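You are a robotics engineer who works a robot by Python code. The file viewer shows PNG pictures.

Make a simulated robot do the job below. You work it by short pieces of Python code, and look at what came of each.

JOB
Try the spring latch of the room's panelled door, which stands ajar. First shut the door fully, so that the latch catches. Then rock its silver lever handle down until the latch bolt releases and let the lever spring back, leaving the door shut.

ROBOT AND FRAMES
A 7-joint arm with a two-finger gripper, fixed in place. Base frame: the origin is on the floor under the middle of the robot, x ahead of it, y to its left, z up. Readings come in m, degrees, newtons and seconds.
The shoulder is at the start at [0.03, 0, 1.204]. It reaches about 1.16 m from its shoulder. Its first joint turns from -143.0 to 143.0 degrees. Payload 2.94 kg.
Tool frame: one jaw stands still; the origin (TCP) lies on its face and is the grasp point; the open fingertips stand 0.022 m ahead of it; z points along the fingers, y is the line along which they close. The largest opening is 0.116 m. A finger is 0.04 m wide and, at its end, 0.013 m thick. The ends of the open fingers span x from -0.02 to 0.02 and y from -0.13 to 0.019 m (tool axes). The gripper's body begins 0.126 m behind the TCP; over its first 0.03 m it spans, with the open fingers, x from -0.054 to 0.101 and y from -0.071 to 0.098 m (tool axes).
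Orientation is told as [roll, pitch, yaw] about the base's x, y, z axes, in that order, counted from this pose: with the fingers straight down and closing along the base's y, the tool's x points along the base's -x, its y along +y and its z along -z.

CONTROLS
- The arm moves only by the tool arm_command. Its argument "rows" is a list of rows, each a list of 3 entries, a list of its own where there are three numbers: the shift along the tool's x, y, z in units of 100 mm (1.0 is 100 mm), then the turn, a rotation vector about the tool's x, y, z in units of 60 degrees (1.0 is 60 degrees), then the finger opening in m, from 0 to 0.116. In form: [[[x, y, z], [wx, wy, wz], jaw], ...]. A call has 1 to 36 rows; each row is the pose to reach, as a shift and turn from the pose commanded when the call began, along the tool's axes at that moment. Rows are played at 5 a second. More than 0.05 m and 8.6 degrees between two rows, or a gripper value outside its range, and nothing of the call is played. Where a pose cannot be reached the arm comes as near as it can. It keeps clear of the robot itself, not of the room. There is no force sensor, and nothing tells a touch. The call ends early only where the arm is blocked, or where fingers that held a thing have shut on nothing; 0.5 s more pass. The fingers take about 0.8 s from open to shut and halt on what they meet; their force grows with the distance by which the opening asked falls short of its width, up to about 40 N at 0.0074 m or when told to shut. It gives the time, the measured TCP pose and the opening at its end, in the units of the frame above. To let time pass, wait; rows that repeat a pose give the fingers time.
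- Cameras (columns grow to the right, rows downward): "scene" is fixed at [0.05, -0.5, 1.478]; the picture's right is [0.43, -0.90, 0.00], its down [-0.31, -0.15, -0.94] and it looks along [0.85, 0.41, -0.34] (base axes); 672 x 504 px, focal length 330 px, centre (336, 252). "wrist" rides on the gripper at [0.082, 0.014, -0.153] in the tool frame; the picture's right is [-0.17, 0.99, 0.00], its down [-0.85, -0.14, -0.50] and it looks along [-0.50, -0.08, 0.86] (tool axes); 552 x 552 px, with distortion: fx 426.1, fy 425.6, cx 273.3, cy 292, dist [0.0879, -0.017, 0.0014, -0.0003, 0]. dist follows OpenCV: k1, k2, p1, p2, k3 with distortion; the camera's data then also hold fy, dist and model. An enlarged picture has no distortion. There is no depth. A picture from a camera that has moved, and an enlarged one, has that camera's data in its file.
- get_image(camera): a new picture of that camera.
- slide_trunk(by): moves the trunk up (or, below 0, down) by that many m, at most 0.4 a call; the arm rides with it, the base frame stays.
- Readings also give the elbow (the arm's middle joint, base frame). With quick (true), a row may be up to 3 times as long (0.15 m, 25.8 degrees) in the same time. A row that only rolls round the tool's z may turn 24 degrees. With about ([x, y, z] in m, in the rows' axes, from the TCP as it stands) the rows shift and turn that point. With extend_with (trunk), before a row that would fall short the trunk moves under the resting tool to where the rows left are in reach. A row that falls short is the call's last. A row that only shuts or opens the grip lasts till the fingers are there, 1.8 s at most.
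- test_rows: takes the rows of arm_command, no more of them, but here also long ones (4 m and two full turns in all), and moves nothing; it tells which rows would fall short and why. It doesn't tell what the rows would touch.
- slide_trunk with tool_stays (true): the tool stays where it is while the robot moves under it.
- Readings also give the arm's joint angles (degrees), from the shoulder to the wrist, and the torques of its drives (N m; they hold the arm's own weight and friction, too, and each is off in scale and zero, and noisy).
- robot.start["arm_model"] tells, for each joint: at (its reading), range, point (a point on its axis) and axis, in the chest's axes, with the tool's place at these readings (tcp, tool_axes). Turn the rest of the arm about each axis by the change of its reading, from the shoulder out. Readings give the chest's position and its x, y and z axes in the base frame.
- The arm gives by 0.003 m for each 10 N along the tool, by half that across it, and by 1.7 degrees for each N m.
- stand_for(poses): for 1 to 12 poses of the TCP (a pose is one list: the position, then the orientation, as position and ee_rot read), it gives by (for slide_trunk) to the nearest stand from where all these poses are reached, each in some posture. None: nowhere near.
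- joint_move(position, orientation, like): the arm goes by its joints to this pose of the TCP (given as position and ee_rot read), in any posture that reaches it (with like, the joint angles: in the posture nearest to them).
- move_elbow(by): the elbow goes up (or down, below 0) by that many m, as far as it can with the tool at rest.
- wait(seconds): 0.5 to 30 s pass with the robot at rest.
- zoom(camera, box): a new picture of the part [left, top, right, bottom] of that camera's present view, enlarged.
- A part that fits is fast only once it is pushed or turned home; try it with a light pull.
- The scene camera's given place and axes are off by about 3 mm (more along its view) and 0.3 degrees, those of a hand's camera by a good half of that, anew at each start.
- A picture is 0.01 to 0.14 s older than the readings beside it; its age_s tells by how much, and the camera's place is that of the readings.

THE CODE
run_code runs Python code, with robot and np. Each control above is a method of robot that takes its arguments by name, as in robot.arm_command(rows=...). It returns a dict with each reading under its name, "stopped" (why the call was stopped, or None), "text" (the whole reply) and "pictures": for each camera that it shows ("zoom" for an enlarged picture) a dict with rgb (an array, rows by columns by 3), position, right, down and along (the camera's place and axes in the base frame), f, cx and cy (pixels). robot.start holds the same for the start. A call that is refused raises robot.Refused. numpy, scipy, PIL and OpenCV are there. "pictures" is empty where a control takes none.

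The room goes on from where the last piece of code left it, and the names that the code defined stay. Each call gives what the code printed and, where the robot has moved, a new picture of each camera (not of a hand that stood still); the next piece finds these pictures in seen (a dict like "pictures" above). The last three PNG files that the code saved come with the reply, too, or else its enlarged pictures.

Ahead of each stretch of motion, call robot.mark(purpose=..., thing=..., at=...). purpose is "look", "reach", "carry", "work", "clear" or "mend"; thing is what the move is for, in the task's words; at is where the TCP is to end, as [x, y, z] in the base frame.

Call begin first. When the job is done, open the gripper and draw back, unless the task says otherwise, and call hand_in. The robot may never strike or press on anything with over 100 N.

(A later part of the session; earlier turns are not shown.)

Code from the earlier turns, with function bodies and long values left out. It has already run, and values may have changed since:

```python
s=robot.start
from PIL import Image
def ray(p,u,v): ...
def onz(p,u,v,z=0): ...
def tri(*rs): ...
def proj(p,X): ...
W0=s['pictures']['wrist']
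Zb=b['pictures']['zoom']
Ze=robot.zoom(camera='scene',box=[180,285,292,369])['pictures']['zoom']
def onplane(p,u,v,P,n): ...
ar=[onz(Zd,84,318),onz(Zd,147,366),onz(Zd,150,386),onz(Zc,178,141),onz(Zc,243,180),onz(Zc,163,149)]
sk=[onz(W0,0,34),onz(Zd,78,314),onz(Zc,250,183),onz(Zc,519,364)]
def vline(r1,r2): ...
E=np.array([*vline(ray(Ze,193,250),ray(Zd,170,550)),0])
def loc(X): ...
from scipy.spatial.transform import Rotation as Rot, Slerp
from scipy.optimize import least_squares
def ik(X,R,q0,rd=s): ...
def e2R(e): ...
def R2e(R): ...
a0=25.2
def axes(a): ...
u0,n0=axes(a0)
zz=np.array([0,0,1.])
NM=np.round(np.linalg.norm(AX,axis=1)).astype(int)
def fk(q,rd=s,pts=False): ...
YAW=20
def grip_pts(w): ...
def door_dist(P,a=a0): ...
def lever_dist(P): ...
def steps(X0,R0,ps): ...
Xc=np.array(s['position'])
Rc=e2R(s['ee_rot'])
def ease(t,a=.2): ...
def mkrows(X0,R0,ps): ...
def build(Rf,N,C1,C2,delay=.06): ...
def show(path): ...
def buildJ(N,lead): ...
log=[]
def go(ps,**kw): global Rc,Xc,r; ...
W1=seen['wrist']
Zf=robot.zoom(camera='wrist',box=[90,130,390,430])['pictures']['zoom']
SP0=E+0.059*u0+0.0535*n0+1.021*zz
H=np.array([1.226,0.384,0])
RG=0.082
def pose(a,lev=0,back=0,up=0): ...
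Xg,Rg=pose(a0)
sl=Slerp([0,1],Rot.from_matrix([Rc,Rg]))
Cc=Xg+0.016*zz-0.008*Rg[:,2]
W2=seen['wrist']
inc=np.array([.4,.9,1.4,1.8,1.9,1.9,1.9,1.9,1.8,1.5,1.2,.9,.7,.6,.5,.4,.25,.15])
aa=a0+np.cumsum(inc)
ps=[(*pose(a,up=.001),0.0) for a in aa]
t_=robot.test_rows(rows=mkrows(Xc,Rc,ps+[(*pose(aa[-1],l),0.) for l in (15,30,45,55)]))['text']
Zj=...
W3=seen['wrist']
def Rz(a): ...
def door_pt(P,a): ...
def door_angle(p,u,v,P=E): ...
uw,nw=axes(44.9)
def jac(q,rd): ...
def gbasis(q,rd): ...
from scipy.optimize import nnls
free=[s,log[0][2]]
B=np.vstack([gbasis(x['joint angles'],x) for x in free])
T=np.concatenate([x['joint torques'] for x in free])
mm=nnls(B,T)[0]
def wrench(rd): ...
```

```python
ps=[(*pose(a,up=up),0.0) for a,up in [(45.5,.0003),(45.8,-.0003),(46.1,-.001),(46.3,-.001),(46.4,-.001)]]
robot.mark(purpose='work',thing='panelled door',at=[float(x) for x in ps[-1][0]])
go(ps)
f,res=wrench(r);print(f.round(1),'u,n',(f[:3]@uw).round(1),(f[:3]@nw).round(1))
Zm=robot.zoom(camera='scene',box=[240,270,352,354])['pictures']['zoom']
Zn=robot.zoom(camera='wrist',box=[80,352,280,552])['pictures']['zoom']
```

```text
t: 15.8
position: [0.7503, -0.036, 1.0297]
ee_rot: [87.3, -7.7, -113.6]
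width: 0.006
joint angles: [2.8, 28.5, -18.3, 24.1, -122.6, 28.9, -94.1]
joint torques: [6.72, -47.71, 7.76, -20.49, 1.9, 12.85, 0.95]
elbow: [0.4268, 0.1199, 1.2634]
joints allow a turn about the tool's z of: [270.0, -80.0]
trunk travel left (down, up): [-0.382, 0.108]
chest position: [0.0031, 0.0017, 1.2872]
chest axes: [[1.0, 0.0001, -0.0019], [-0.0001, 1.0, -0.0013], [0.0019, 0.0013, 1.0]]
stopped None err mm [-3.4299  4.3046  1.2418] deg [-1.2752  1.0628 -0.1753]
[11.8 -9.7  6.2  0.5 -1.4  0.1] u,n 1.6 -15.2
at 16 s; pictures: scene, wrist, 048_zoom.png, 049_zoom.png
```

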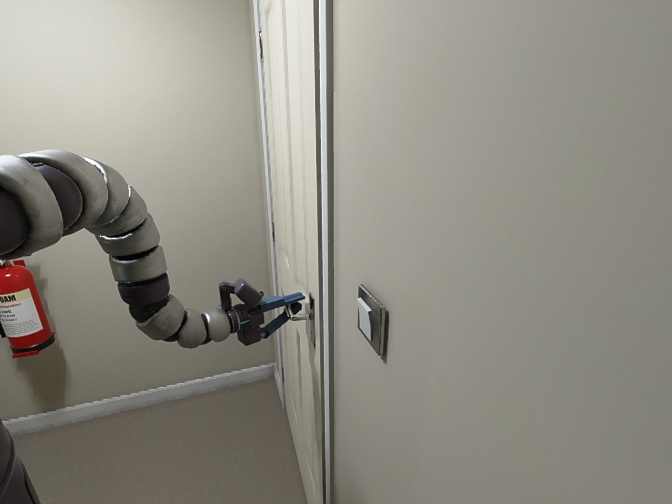

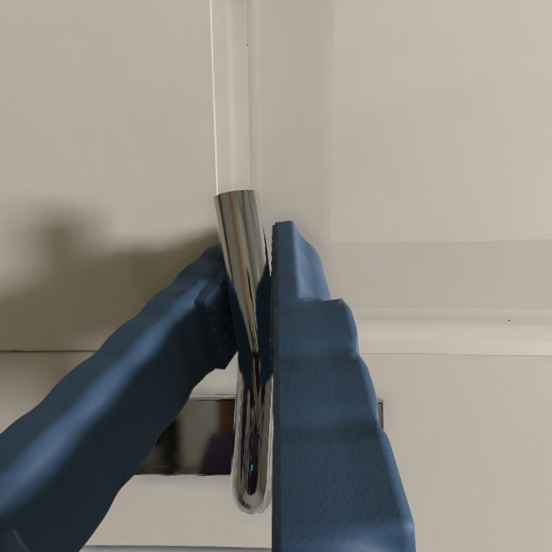

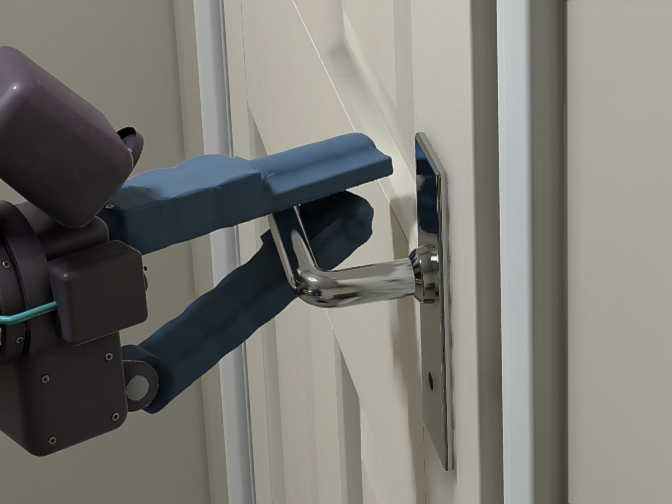

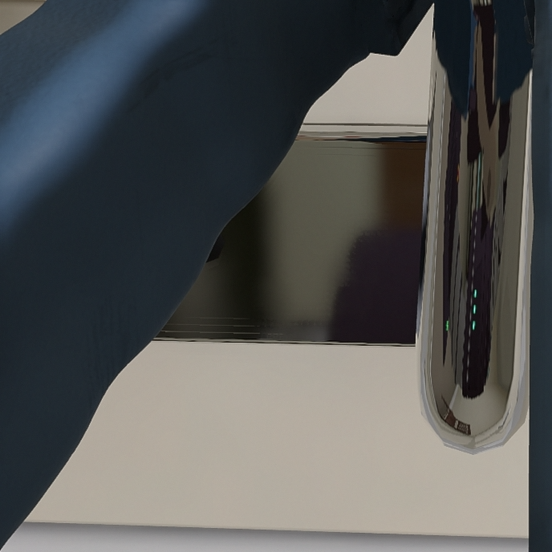

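```python
print('door angle',door_angle(Zm,473.5,250))
X1=Xc.copy();R1=Rc.copy()
ps=[(X1-nw*d+zz*h,R1,0.016) for d,h in [(.001,.002),(.004,.003),(.008,.003),(.011,.003),(.013,.003)]]
robot.mark(purpose='work',thing='panelled door',at=[float(x) for x in ps[-1][0]])
go(ps)
def rep():
    f,res=wrench(r);e=(np.array(r['position'])-Xc)*1000
    print('force',f.round(1),'u,n',(f[:3]@uw).round(1),(f[:3]@nw).round(1),'| give u,n,z',(e@uw).round(1),(e@nw).round(1),e[2].round(1))
rep()
Zo=robot.zoom(camera='scene',box=[240,270,352,354])['pictures']['zoom']
```

```text
door angle 43.923488850749436
t: 17.3
position: [0.7529, -0.0394, 1.0353]
ee_rot: [88.0, -6.0, -113.4]
width: 0.0158
joint angles: [4.1, 28.5, -18.5, 23.9, -123.9, 29.0, -92.6]
joint torques: [15.63, -50.95, 19.87, -20.94, 3.42, 9.71, 0.19]
elbow: [0.43, 0.111, 1.265]
joints allow a turn about the tool's z of: [280.0, -70.0]
trunk travel left (down, up): [-0.382, 0.108]
chest position: [-0.001, 0.0052, 1.287]
chest axes: [[1.0, 0.0005, 0.0001], [-0.0005, 1.0, -0.0029], [-0.0001, 0.0029, 1.0]]
stopped None err mm [-10.0062  10.113    3.8418] deg [ 0.0061 -0.2536  0.1054]
force [ 29.6 -23.3  -0.2  -0.2  -1.1   0.3] u,n 4.6 -37.4 | give u,n,z 0.1 14.2 3.8
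at 17 s; pictures: scene, wrist, 052_zoom.png
```

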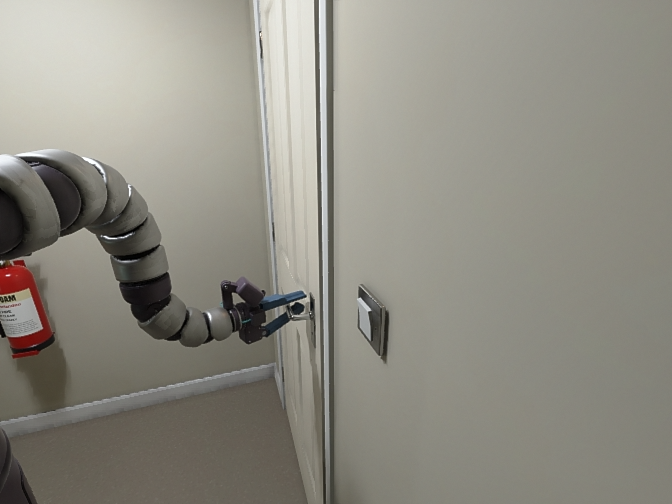

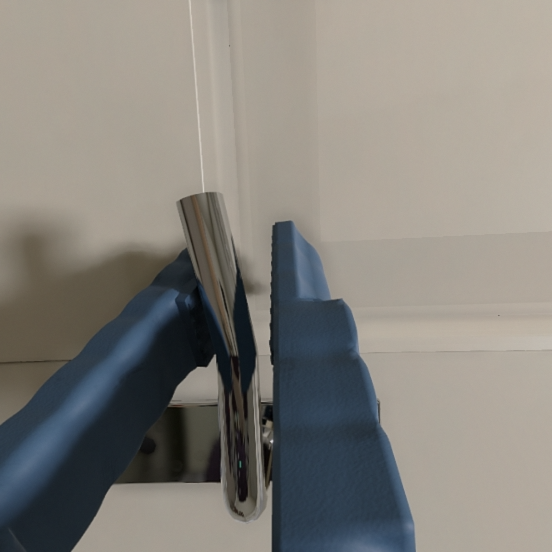

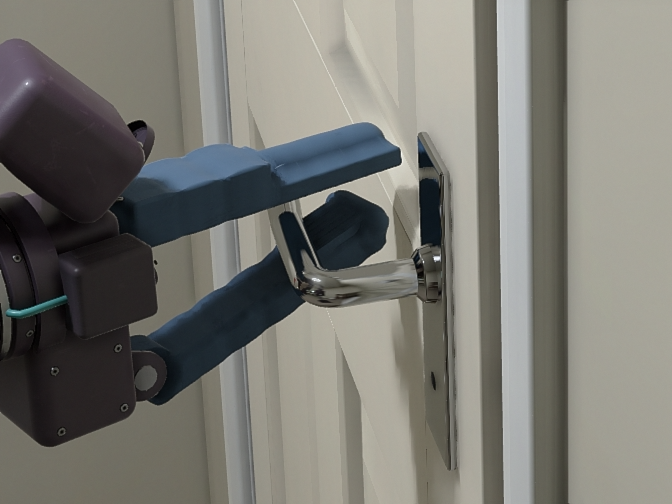

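```python
Zp=robot.zoom(camera='scene',box=[230,355,342,439])['pictures']['zoom']
Zq=robot.zoom(camera='scene',box=[235,0,347,84])['pictures']['zoom']
Zr=robot.zoom(camera='scene',box=[235,185,347,269])['pictures']['zoom']
```

```text
at 17 s; pictures: 054_zoom.png, 055_zoom.png, 056_zoom.png
```

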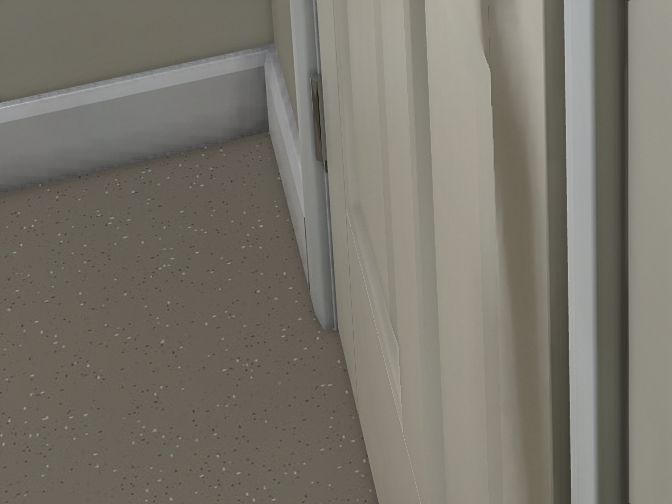

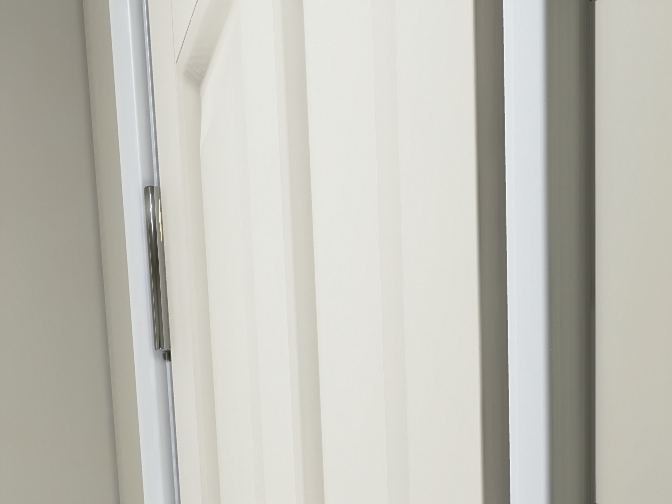

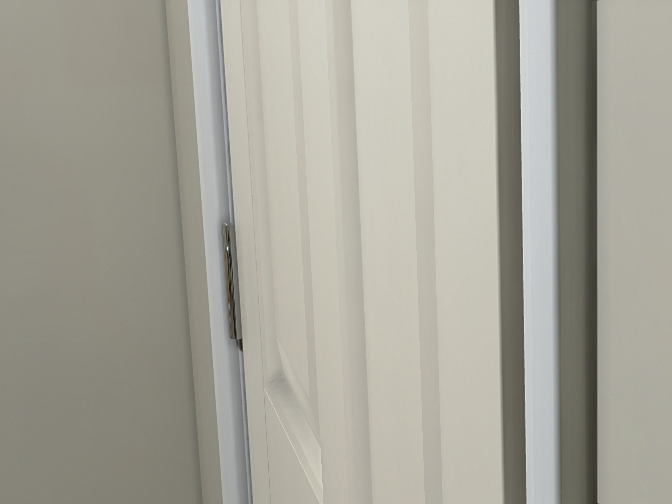

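```python
W4=seen['wrist']
def wl(X):return np.array([(X-H)@uw,(X-H)@nw,X[2]])
print('hinge side')
for nm,uv,uu in [('arch outer',(123,250),.062),('arch inner',(143,250),.012),('door corner',(176,420),0),('arch inner2',(153,420),.012),('arch outer2',(137,420),.062),('knuckle',(155,250),0.002)]:
    print(nm,wl(onplane(Zq,*uv,H+uu*uw,uw)))
print('latch side')
for nm,uv,uu in [('door corner',(477,250),-.775),('arch inner',(507,250),-.785),('arch outer',(547,250),-.835),('wall',(595,250),-.838)]:
    print(nm,wl(onplane(Zq,*uv,H+uu*uw,uw)))
def lever_pts(W,a,pts):
    u,n=axes(a);Ea=door_pt(E,a)
    out=[]
    for uv in pts:
        X=onplane(W,*uv,Ea+0.0535*n,n);out.append([(X-Ea)@u,X[2]])
    out=np.array(out);d=out[1]-out[0];return out.ravel(),np.degrees(np.arctan2(-d[1],d[0]))
print(lever_pts(W1,25.2,[(242,361),(201,150)]))
print(lever_pts(W2,25.2,[(260,477),(241,199)]))
print(lever_pts(W3,43.9,[(255,492),(241,195)]))
print(lever_pts(W4,44.0,[(245,521),(200,196)]))
Zs=robot.zoom(camera='wrist',box=[120,170,340,390])['pictures']['zoom']
Image.fromarray(Zs['rgb']).save('a.png')
im=Image.new('RGB',(1200,600))
im.paste(Image.fromarray(Zb['rgb']).crop((40,95,140,195)).resize((600,600),Image.LANCZOS),(0,0))
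im.paste(Image.fromarray(Ze['rgb']).crop((205,310,305,410)).resize((600,600),Image.LANCZOS),(600,0));im.save('b.png')
g=(255*(W0['rgb'][100:480,0:240]/255.)**.55).astype(np.uint8);Image.fromarray(g).resize((720,1140),Image.LANCZOS).save('c.png')
```

```text
hinge side
arch outer [0.062  0.0067 1.8149]
arch inner [0.012  0.0007 1.8047]
door corner [-0.     -0.0113  1.7078]
arch inner2 [0.012  0.0018 1.709 ]
arch outer2 [0.062  0.0055 1.7163]
knuckle [ 0.002  -0.0054  1.803 ]
latch side
door corner [-0.775   0.0073  1.6373]
arch inner [-0.785   0.0006  1.6357]
arch outer [-0.835   0.0038  1.6248]
wall [-0.838  -0.0096  1.6252]
(array([0.053 , 1.0204, 0.1722, 1.0187]), np.float64(0.8554592929632908))
(array([0.0535, 1.0204, 0.1735, 1.0167]), np.float64(1.7489037504363127))
(array([0.0528, 1.0209, 0.1723, 1.0178]), np.float64(1.4979105176393315))
(array([0.0538, 1.0205, 0.1722, 1.0111]), np.float64(4.510414364310482))
at 17 s; pictures: a.png, b.png, c.png
```

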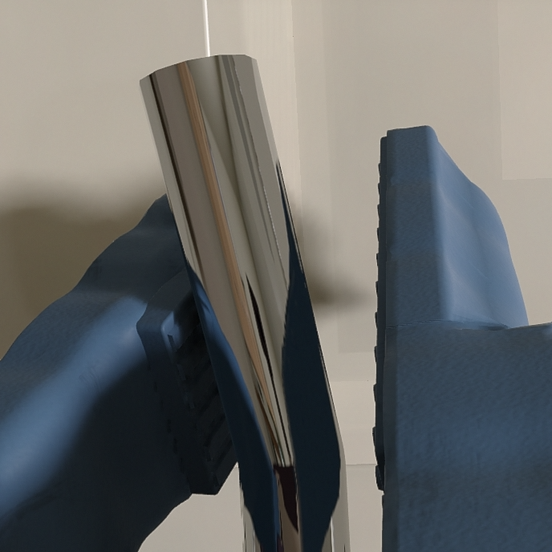

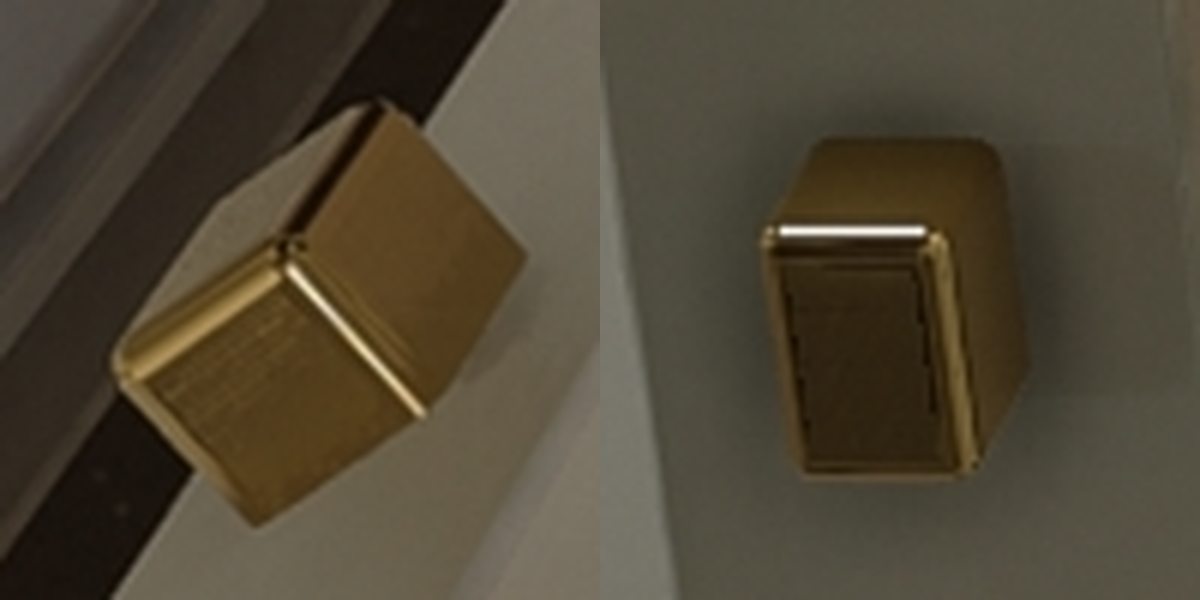

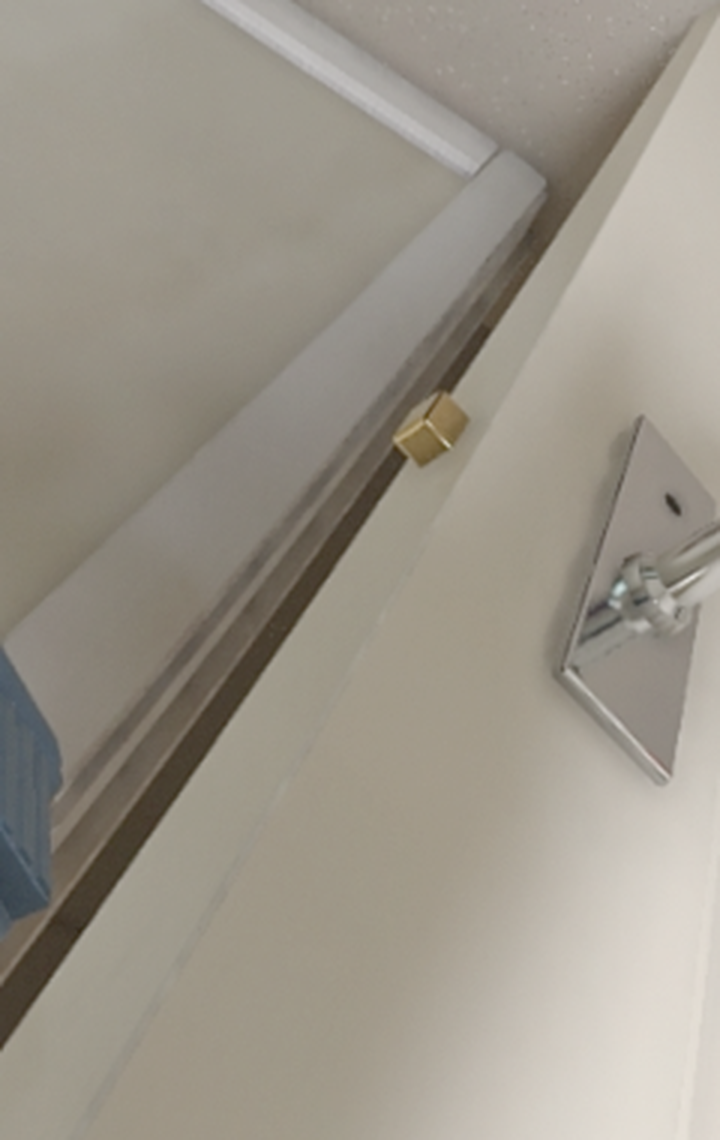

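```python
X1=Xc.copy()
ps=[(X1-nw*d,R1,w) for d,w in [(-.001,.035),(-.001,.06),(0,.085),(.001,.11),(.003,.116),(.005,.116),(.007,.116),(.008,.116)]]
robot.mark(purpose='work',thing='panelled door',at=[float(x) for x in ps[-1][0]])
go(ps);rep()
Zt=robot.zoom(camera='scene',box=[240,270,352,354])['pictures']['zoom']
Zu=robot.zoom(camera='scene',box=[235,0,347,84])['pictures']['zoom']
```

```text
t: 20.0
position: [0.7629, -0.0501, 1.035]
ee_rot: [88.1, -5.9, -113.8]
width: 0.1156
joint angles: [5.5, 28.6, -18.1, 23.4, -125.5, 28.8, -94.2]
joint torques: [10.53, -37.33, 13.05, -13.28, 2.41, 6.39, 0.0]
elbow: [0.4354, 0.1017, 1.2658]
joints allow a turn about the tool's z of: [280.0, -70.0]
trunk travel left (down, up): [-0.382, 0.108]
chest position: [0.0022, 0.0028, 1.2884]
chest axes: [[1.0, -0.0006, -0.0008], [0.0006, 1.0, -0.0016], [0.0008, 0.0016, 1.0]]
stopped None err mm [-5.6532  5.0797  3.5418] deg [ 0.0569 -0.3849 -0.2844]
force [ 17.6 -15.7  -1.1  -0.3  -0.8   0.4] u,n 1.4 -23.6 | give u,n,z -0.4 7.6 3.5
at 20 s; pictures: scene, wrist, 059_zoom.png, 060_zoom.png
```

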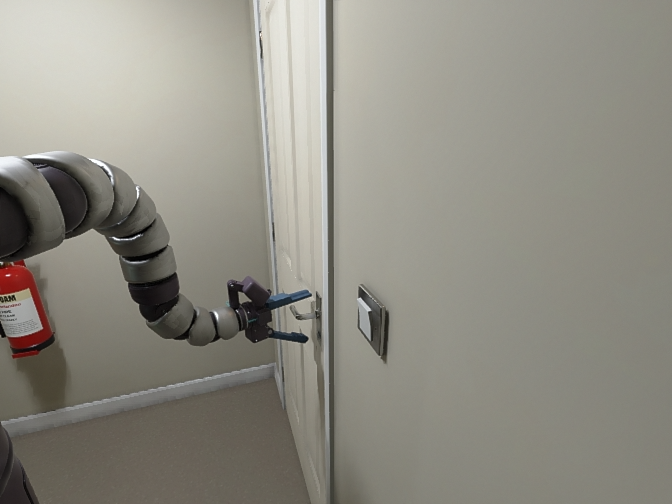

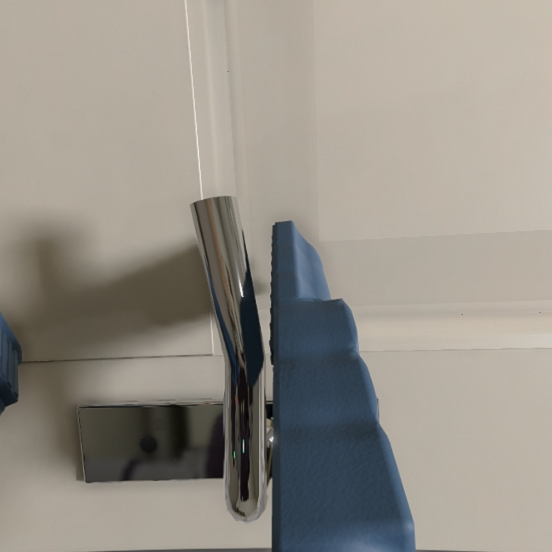

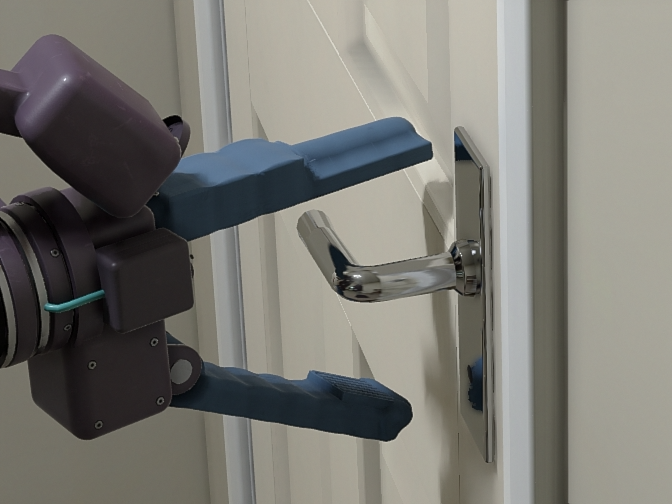

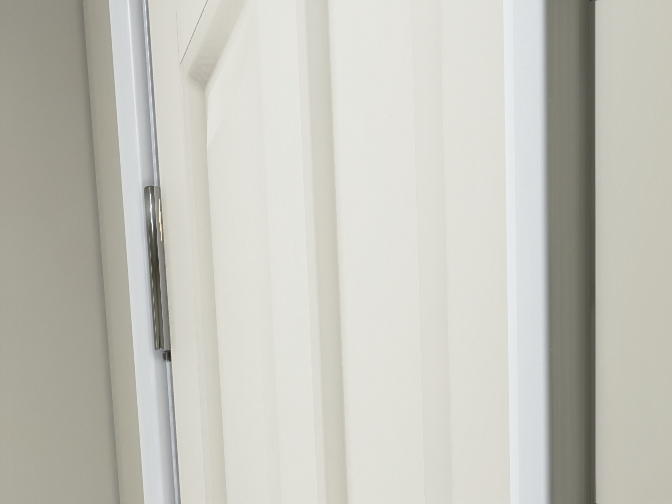

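```python
W5=seen['wrist']
Zv=robot.zoom(camera='wrist',box=[70,332,290,552])['pictures']['zoom']
for A in (45.2,45.35,45.5):
    print(A,lever_pts(W5,A,[(246,521),(213,199)]))
    for nm,P in dict(key=[0.5759,0.0833,0.9683],pl_bl=[0.5591,0.0736,0.9346],sp=SP0).items():
        print('  ',nm,proj(Zv,door_pt(np.array(P),A)).round(0),proj(Zt,door_pt(np.array(P),A)).round(0))
print('before',[proj(Zj,door_pt(np.array(P),43.91)).round(0) for P in ([0.5759,0.0833,0.9683],[0.5591,0.0736,0.9346],SP0)])
```

```text
45.2 (array([0.0534, 1.0224, 0.1711, 1.0182]), np.float64(2.022626993661589))
   key [184. 294.] [458. 376.]
   pl_bl [ 29. 384.] [475. 463.]
   sp [429. 441.] [357. 292.]
45.35 (array([0.0521, 1.0221, 0.1713, 1.0179]), np.float64(1.99498957433381))
   key [187. 289.] [462. 376.]
   pl_bl [ 34. 379.] [479. 462.]
   sp [431. 433.] [361. 291.]
45.5 (array([0.0508, 1.0218, 0.1715, 1.0177]), np.float64(1.9673375633886958))
   key [191. 284.] [466. 375.]
   pl_bl [ 38. 373.] [483. 461.]
   sp [433. 426.] [365. 290.]
before [array([423., 383.]), array([439., 470.]), array([320., 297.])]
at 20 s; pictures: 062_zoom.png
```

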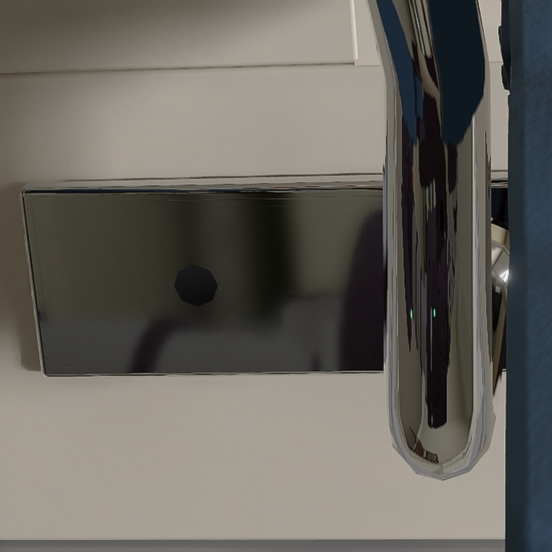

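```python
A=45.4
def pose(a,lev=0,back=0,up=0):
    Rd=Rz(a-a0);u,n=axes(a)
    sp=H+Rd@(SP0-H);R=np.array([u,zz,-n]).T
    R=Rot.from_rotvec(n*np.radians(8)).as_matrix()@Rz(YAW)@R
    Rl=Rot.from_rotvec(n*np.radians(lev)).as_matrix()
    return sp+Rl@(RG*u+0.001*zz+(0.006+up)*R[:,1])+(back-0.004)*n,Rl@R
Xg,Rg=pose(A);print(Xg,Xc)
sl=Slerp([0,1],Rot.from_matrix([Rc,Rg]));X1=Xc.copy()
ps=[(X1+(Xg-X1)*np.array([t,t,t**3]),sl(t).as_matrix(),w) for t,w in [(.15,.1),(.45,.075),(.8,.05),(1,.03)]]+[(Xg,Rg,0.0)]
robot.mark(purpose='reach',thing='silver lever handle',at=[float(x) for x in Xg])
go(ps);rep()
Zw=robot.zoom(camera='scene',box=[240,270,352,354])['pictures']['zoom']
if r['stopped'] is None and r['width']>0.006:
    ps=[(*pose(A,back=b),0.0) for b in (.002,.004,.0055)]
    robot.mark(purpose='work',thing='panelled door (light pull to check the latch)',at=[float(x) for x in ps[-1][0]])
    go(ps);rep()
    Zx=robot.zoom(camera='scene',box=[240,270,352,354])['pictures']['zoom']
```

```text
[ 0.7493 -0.0347  1.0279] [ 0.7686 -0.0552  1.0315]
t: 21.8
position: [0.7493, -0.0358, 1.0287]
ee_rot: [87.2, -8.1, -114.6]
width: 0.0129
joint angles: [1.9, 28.5, -18.2, 23.9, -120.7, 28.7, -94.9]
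joint torques: [0.49, -25.57, 0.43, -3.27, 0.84, 5.05, 0.25]
elbow: [0.4263, 0.1264, 1.2663]
joints allow a turn about the tool's z of: [280.0, -70.0]
trunk travel left (down, up): [-0.382, 0.108]
chest position: [0.0032, 0.001, 1.2873]
chest axes: [[1.0, 0.0001, -0.0026], [-0.0001, 1.0, -0.0005], [0.0026, 0.0005, 1.0]]
stopped None err mm [-0.0145 -1.0644  0.7584] deg [-0.5128  0.2861 -0.1873]
force [-4.5 -0.7  5.3  0.4  0.2  0.2] u,n -3.6 2.7 | give u,n,z -0.8 -0.7 0.8
t: 22.6
position: [0.7492, -0.0357, 1.0287]
ee_rot: [87.2, -7.9, -114.8]
width: 0.0129
joint angles: [1.6, 28.5, -18.3, 23.9, -120.2, 28.7, -94.8]
joint torques: [-3.75, -20.07, -6.02, 0.32, 0.39, 4.88, 0.45]
elbow: [0.4265, 0.1287, 1.2649]
joints allow a turn about the tool's z of: [270.0, -70.0]
trunk travel left (down, up): [-0.382, 0.108]
chest position: [0.0059, -0.0005, 1.2878]
chest axes: [[1.0, -0.0004, -0.0037], [0.0004, 1.0, 0.0002], [0.0037, -0.0002, 1.0]]
stopped None err mm [ 3.8017 -4.8262  0.7584] deg [-0.3305  0.2037 -0.3872]
force [-15.6   5.6   7.9   0.7   0.2   0.5] u,n -7.1 15.0 | give u,n,z -0.7 -6.1 0.8
at 23 s; pictures: scene, wrist, 064_zoom.png, 066_zoom.png
```

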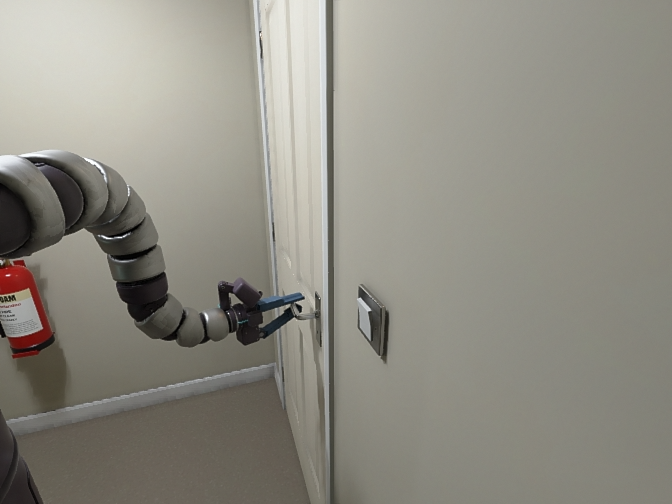

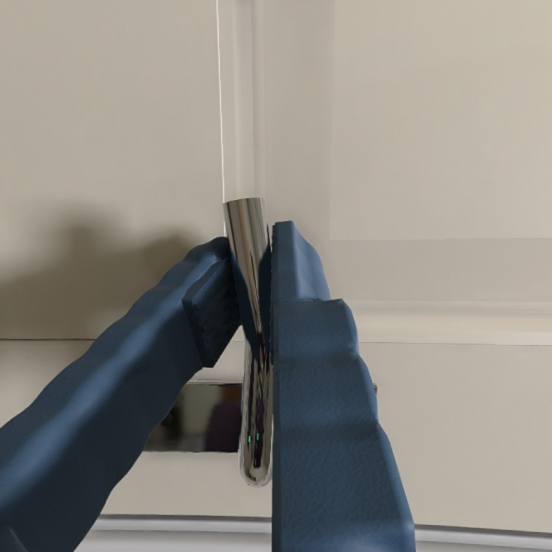

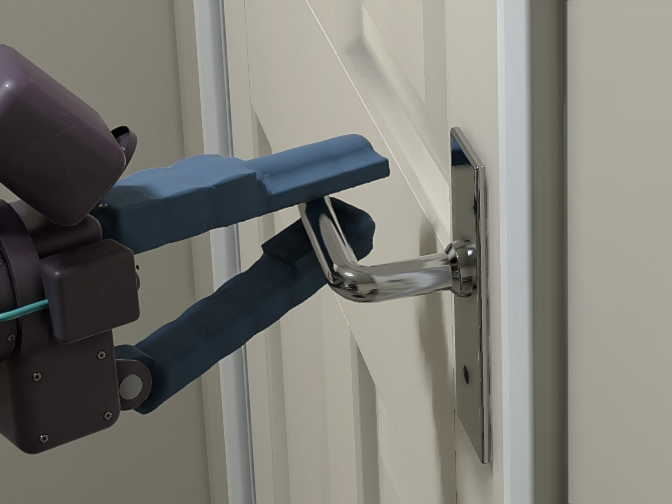

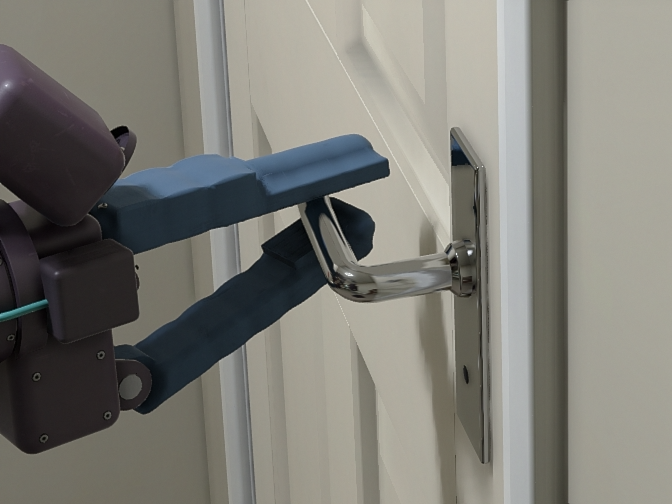

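```python
W6=seen['wrist']
uA,nA=axes(A);SP=door_pt(SP0,A)
def levang(X):
    d=np.array(X)-SP;return np.degrees(np.arctan2(-d[2],d@uA))
L0=levang(r['position'])
def rep2():
    f,_=wrench(r);d=np.array(r['position'])-SP;d-=nA*(d@nA);rad=d/np.linalg.norm(d);tan=np.cross(nA,rad)
    e=(np.array(r['position'])-Xc)*1000
    print('lever by TCP',(levang(r['position'])-L0).round(1),'F tan,rad,n',np.round([f[:3]@tan,f[:3]@rad,f[:3]@nA],1),'M',(f[3:]@nA).round(2),'give',np.round([e@tan,e@rad,e@nA],1))
    return f[:3]@tan,e@tan
BK=-0.004
ps=[(*pose(A,l,back=b),0.0) for l,b in [(0,.001),(.5,-.003),(3,BK),(7,BK),(11.5,BK),(16,BK),(20.5,BK),(24.5,BK),(27,BK)]]
robot.mark(purpose='work',thing='silver lever handle',at=[float(x) for x in pose(A,35,back=BK)[0]])
go(ps);rep2()
Zy=robot.zoom(camera='scene',box=[240,280,352,364])['pictures']['zoom']
```

```text
t: 24.9
position: [0.7479, -0.0401, 0.9919]
ee_rot: [76.9, -32.4, -110.5]
width: 0.0115
joint angles: [-0.6, 28.2, -15.3, 23.5, -121.5, 25.4, -122.3]
joint torques: [3.03, -12.27, 3.68, 6.49, 1.37, -0.8, 0.1]
elbow: [0.4399, 0.127, 1.2756]
joints allow a turn about the tool's z of: [310.0, -50.0]
trunk travel left (down, up): [-0.382, 0.108]
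chest position: [0.0027, 0.0015, 1.2882]
chest axes: [[1.0, 0.0, -0.0022], [0.0, 1.0, -0.0007], [0.0022, 0.0007, 1.0]]
stopped None err mm [-0.136   1.6289  2.3213] deg [ 0.0919 -0.3658  0.3409]
lever by TCP 25.8 F tan,rad,n [ 3.7 -5.4 -0.8] M -0.2 give [-2.5  0.2  1.2]
at 25 s; pictures: scene, wrist, 069_zoom.png
```

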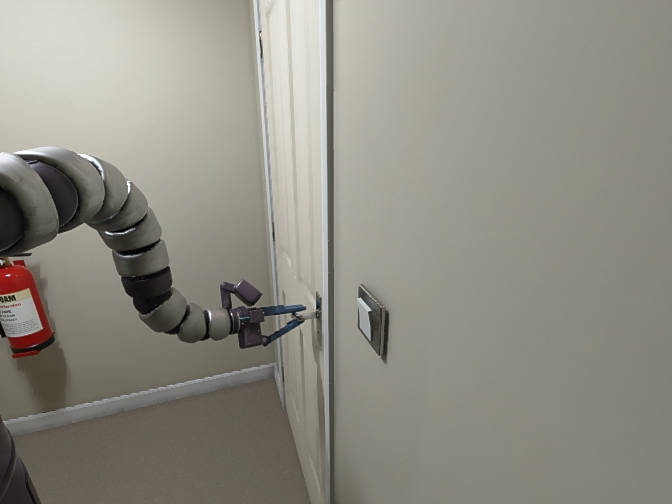

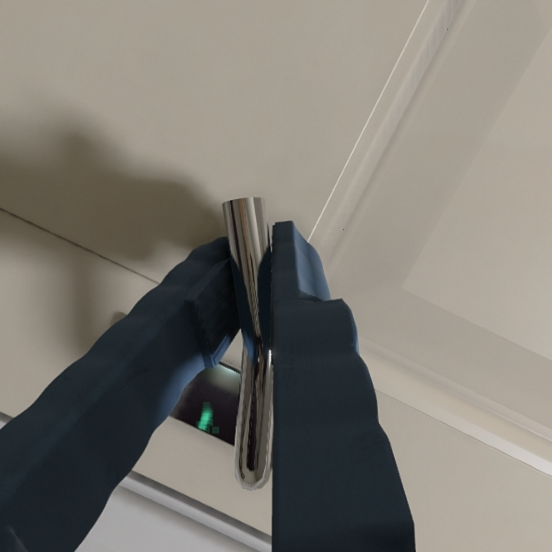

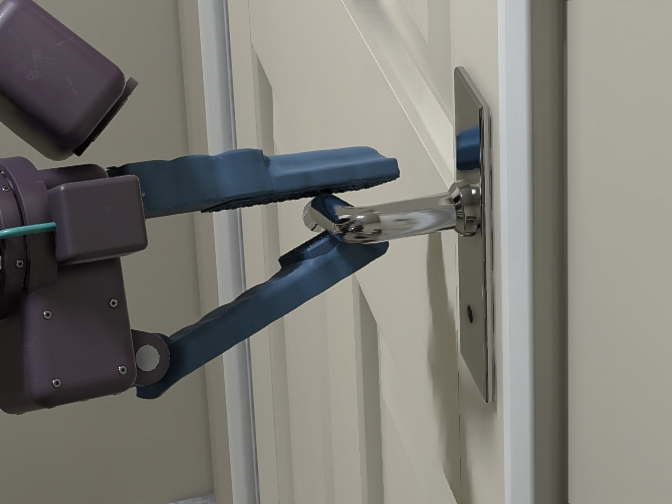

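```python
lv=27
robot.mark(purpose='work',thing='silver lever handle',at=[float(x) for x in pose(A,42,back=BK)[0]])
while lv<50:
    go([(*pose(A,lv+d,back=BK),0.0) for d in (3,6)]);lv+=6
    ft,gt=rep2()
    if r['stopped'] or ft>11 or gt<-4.5:break
print(lv)
Zz=robot.zoom(camera='scene',box=[240,280,352,364])['pictures']['zoom']
```

```text
t: 25.8
position: [0.7453, -0.0437, 0.9848]
ee_rot: [73.4, -38.1, -108.6]
width: 0.0112
joint angles: [-1.6, 28.2, -14.3, 23.3, -120.9, 24.7, -129.2]
joint torques: [3.67, -13.55, 3.37, 6.95, 1.61, -0.2, 0.04]
elbow: [0.4377, 0.1233, 1.2757]
joints allow a turn about the tool's z of: [310.0, -40.0]
trunk travel left (down, up): [-0.382, 0.108]
chest position: [0.0028, 0.0015, 1.2882]
chest axes: [[1.0, -0.0001, -0.0023], [0.0, 1.0, -0.0008], [0.0023, 0.0008, 1.0]]
stopped None err mm [-0.1338  0.6676  3.0935] deg [-0.0267  0.044   0.2277]
lever by TCP 31.5 F tan,rad,n [ 3.8 -6.8 -0.9] M -0.27 give [-2.9 -1.   0.6]
t: 26.6
position: [0.7429, -0.0467, 0.9772]
ee_rot: [70.0, -43.5, -106.5]
width: 0.0112
joint angles: [-2.7, 28.3, -13.3, 23.1, -120.0, 24.2, -135.9]
joint torques: [4.2, -12.38, 4.77, 8.64, 2.16, 0.73, 0.01]
elbow: [0.4387, 0.1272, 1.2772]
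joints allow a turn about the tool's z of: [320.0, -30.0]
trunk travel left (down, up): [-0.382, 0.108]
chest position: [0.003, 0.0018, 1.2882]
chest axes: [[1.0, 0.0001, -0.0025], [-0.0001, 1.0, -0.001], [0.0025, 0.001, 1.0]]
stopped None err mm [0.6319 0.8779 2.9351] deg [-0.113  -0.0737  0.1094]
lever by TCP 37.5 F tan,rad,n [ 5.3 -6.9 -0.3] M -0.28 give [-3.1 -0.7  0.2]
t: 27.3
position: [0.7431, -0.047, 0.9737]
ee_rot: [66.4, -48.0, -104.0]
width: 0.0112
joint angles: [-3.9, 28.2, -12.4, 22.9, -119.0, 23.7, -142.2]
joint torques: [6.51, 11.11, 7.52, 29.44, 3.77, -7.85, -0.29]
elbow: [0.4427, 0.1277, 1.2794]
joints allow a turn about the tool's z of: [330.0, -30.0]
trunk travel left (down, up): [-0.382, 0.108]
chest position: [0.0032, 0.003, 1.2896]
chest axes: [[1.0, 0.0003, -0.0023], [-0.0003, 1.0, -0.0014], [0.0023, 0.0014, 1.0]]
stopped None err mm [4.5265 4.3244 6.3648] deg [ 0.4852 -0.6744  0.0415]
lever by TCP 39.5 F tan,rad,n [15.9 -9.9  2.5] M -0.21 give [-8.8  1.6 -0.2]
45
at 27 s; pictures: scene, wrist, 074_zoom.png
```

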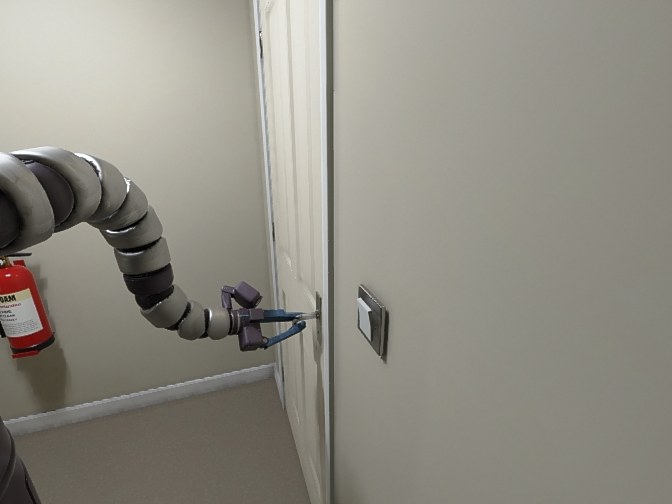

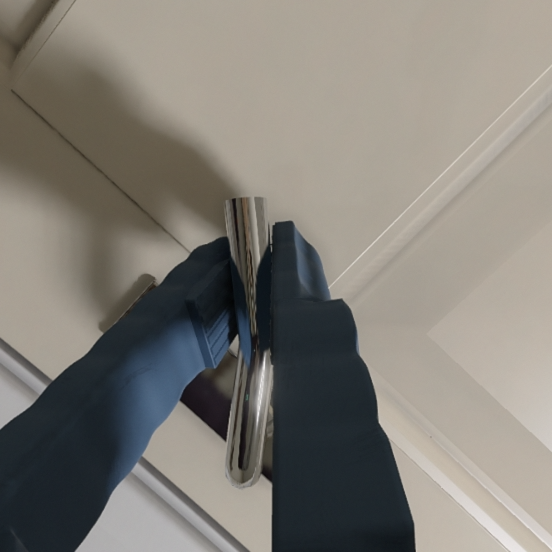

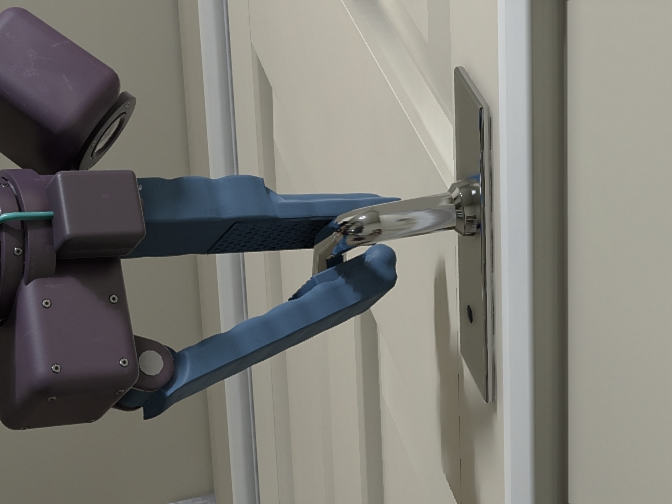

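```python
ps=[(*pose(A,l,back=b,up=up),w) for l,b,up,w in [(42,-.0045,0,0.),(38,-.005,0,.025),(32,-.005,0,.04),(25,-.0052,0,.05),(18,-.0055,0,.055),(11,-.0058,0,.06),(5,-.006,0,.06),(1,-.006,.002,.06),(0,-.006,.008,.06)]]
robot.mark(purpose='work',thing='silver lever handle',at=[float(x) for x in ps[-1][0]])
go(ps);rep2()
Z1=robot.zoom(camera='scene',box=[240,270,352,354])['pictures']['zoom']
```

```text
t: 30.1
position: [0.755, -0.038, 1.0367]
ee_rot: [87.3, -7.6, -114.4]
width: 0.0595
joint angles: [3.6, 28.1, -19.4, 23.8, -120.4, 28.3, -95.1]
joint torques: [0.56, -19.07, -0.06, -1.66, 0.26, 1.34, 0.12]
elbow: [0.427, 0.1232, 1.2752]
joints allow a turn about the tool's z of: [280.0, -70.0]
trunk travel left (down, up): [-0.382, 0.108]
chest position: [0.0036, -0.0, 1.288]
chest axes: [[1.0, 0.0, -0.0022], [0.0, 1.0, -0.0004], [0.0022, 0.0004, 1.0]]
stopped None err mm [0.6316 0.1558 0.8362] deg [-0.099  -0.0116  0.0261]
lever by TCP -5.2 F tan,rad,n [-1.3 -1.9  0.4] M -0.06 give [-0.7  0.7 -0.3]
at 30 s; pictures: scene, wrist, 077_zoom.png
```

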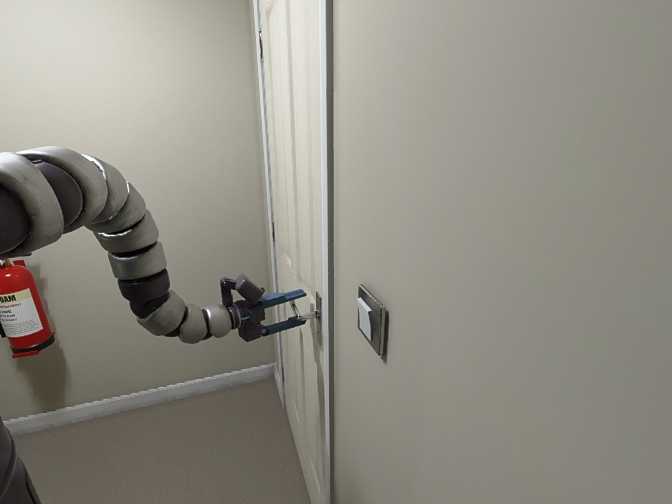

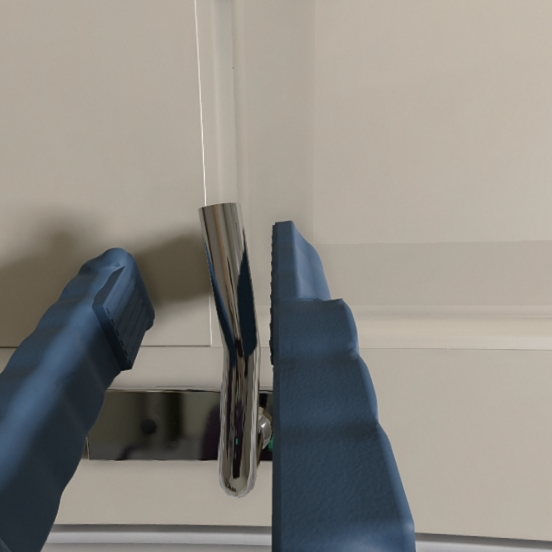

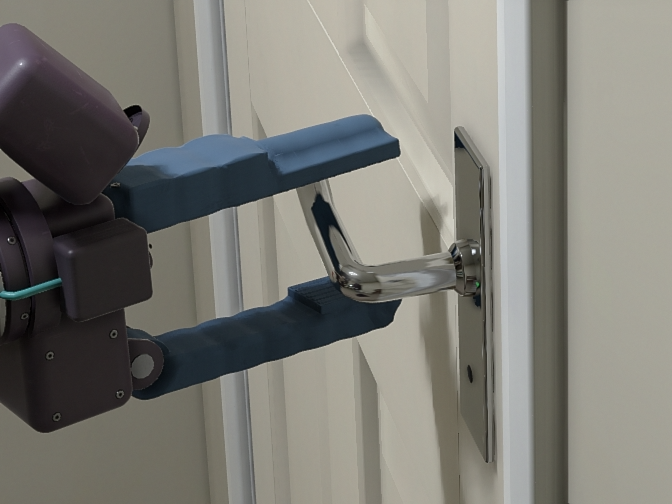

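```python
print(lever_pts(seen['wrist'],A,[(238,497),(219,206)]))
X1=Xc.copy();R1=Rc.copy()
dv=0.14*nA-0.01*uA+0.01*zz
ps=[(X1+dv*t,R1,min(.116,.07+.08*t)) for t in ease(np.linspace(0,1,8)[1:],.3)]
t_=robot.test_rows(rows=mkrows(Xc,Rc,ps))['text'];print(t_)
if 'every row' in t_:
    robot.mark(purpose='clear',thing='silver lever handle',at=[float(x) for x in ps[-1][0]])
    go(ps)
    Z2=robot.zoom(camera='scene',box=[240,270,352,354])['pictures']['zoom']
    Z3=robot.zoom(camera='wrist',box=[100,130,400,430])['pictures']['zoom']
```

```text
(array([0.0527, 1.0211, 0.1724, 1.0173]), np.float64(1.7993027082961972))
every row is in reach
t: 32.7
position: [0.6476, 0.0521, 1.0478]
ee_rot: [87.2, -7.6, -114.5]
width: 0.1162
joint angles: [-19.9, 27.1, -19.7, 27.7, -98.0, 27.8, -83.0]
joint torques: [0.08, -16.46, -0.61, 1.47, 0.96, 1.35, 0.1]
elbow: [0.3375, 0.2552, 1.2756]
joints allow a turn about the tool's z of: [260.0, -90.0]
trunk travel left (down, up): [-0.382, 0.108]
chest position: [0.0021, 0.0014, 1.2877]
chest axes: [[1.0, 0.0001, -0.0018], [-0.0001, 1.0, -0.001], [0.0018, 0.001, 1.0]]
stopped None err mm [-0.0632 -0.9254  1.9362] deg [-0.058   0.0787 -0.0871]
at 33 s; pictures: scene, wrist, 081_zoom.png, 082_zoom.png
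```

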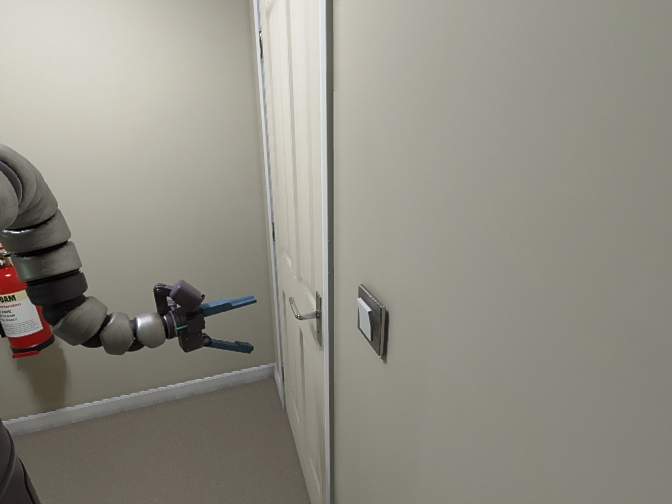

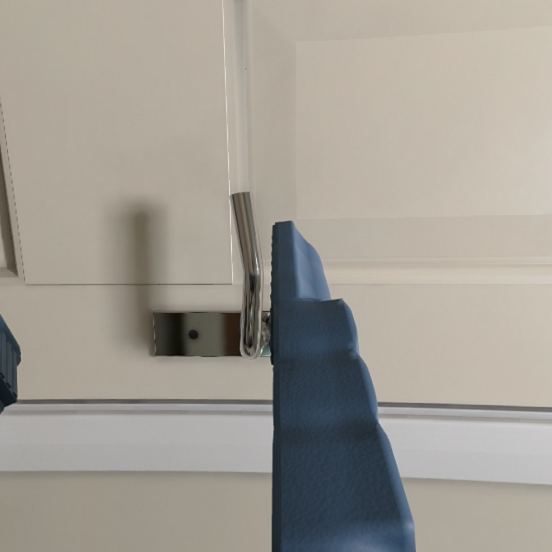

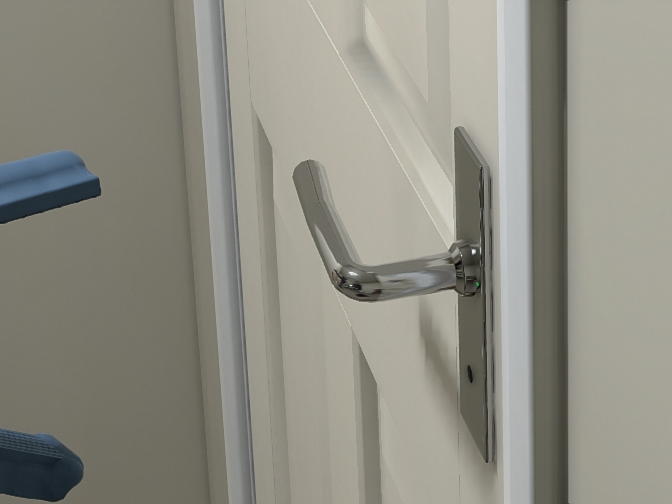

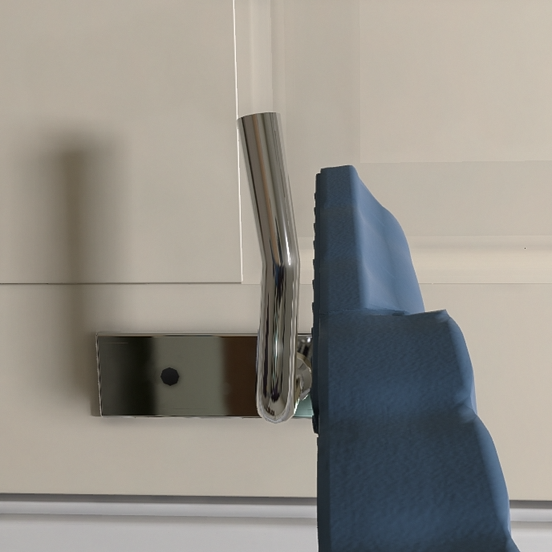

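```python
print('start',lever_pts(Zf,25.2,[(279,427),(202,37)]))
print('now  ',lever_pts(Z3,A,[(275,424),(258,115)]))
```

```text
start (array([0.0526, 1.0207, 0.1721, 1.0184]), np.float64(1.1400441305891467))
now   (array([0.0514, 1.0207, 0.1721, 1.0172]), np.float64(1.6501937286419797))
at 33 s; pictures: none, as the robot has not moved
```

Request:
hand_in()

```text
Handed in.
```

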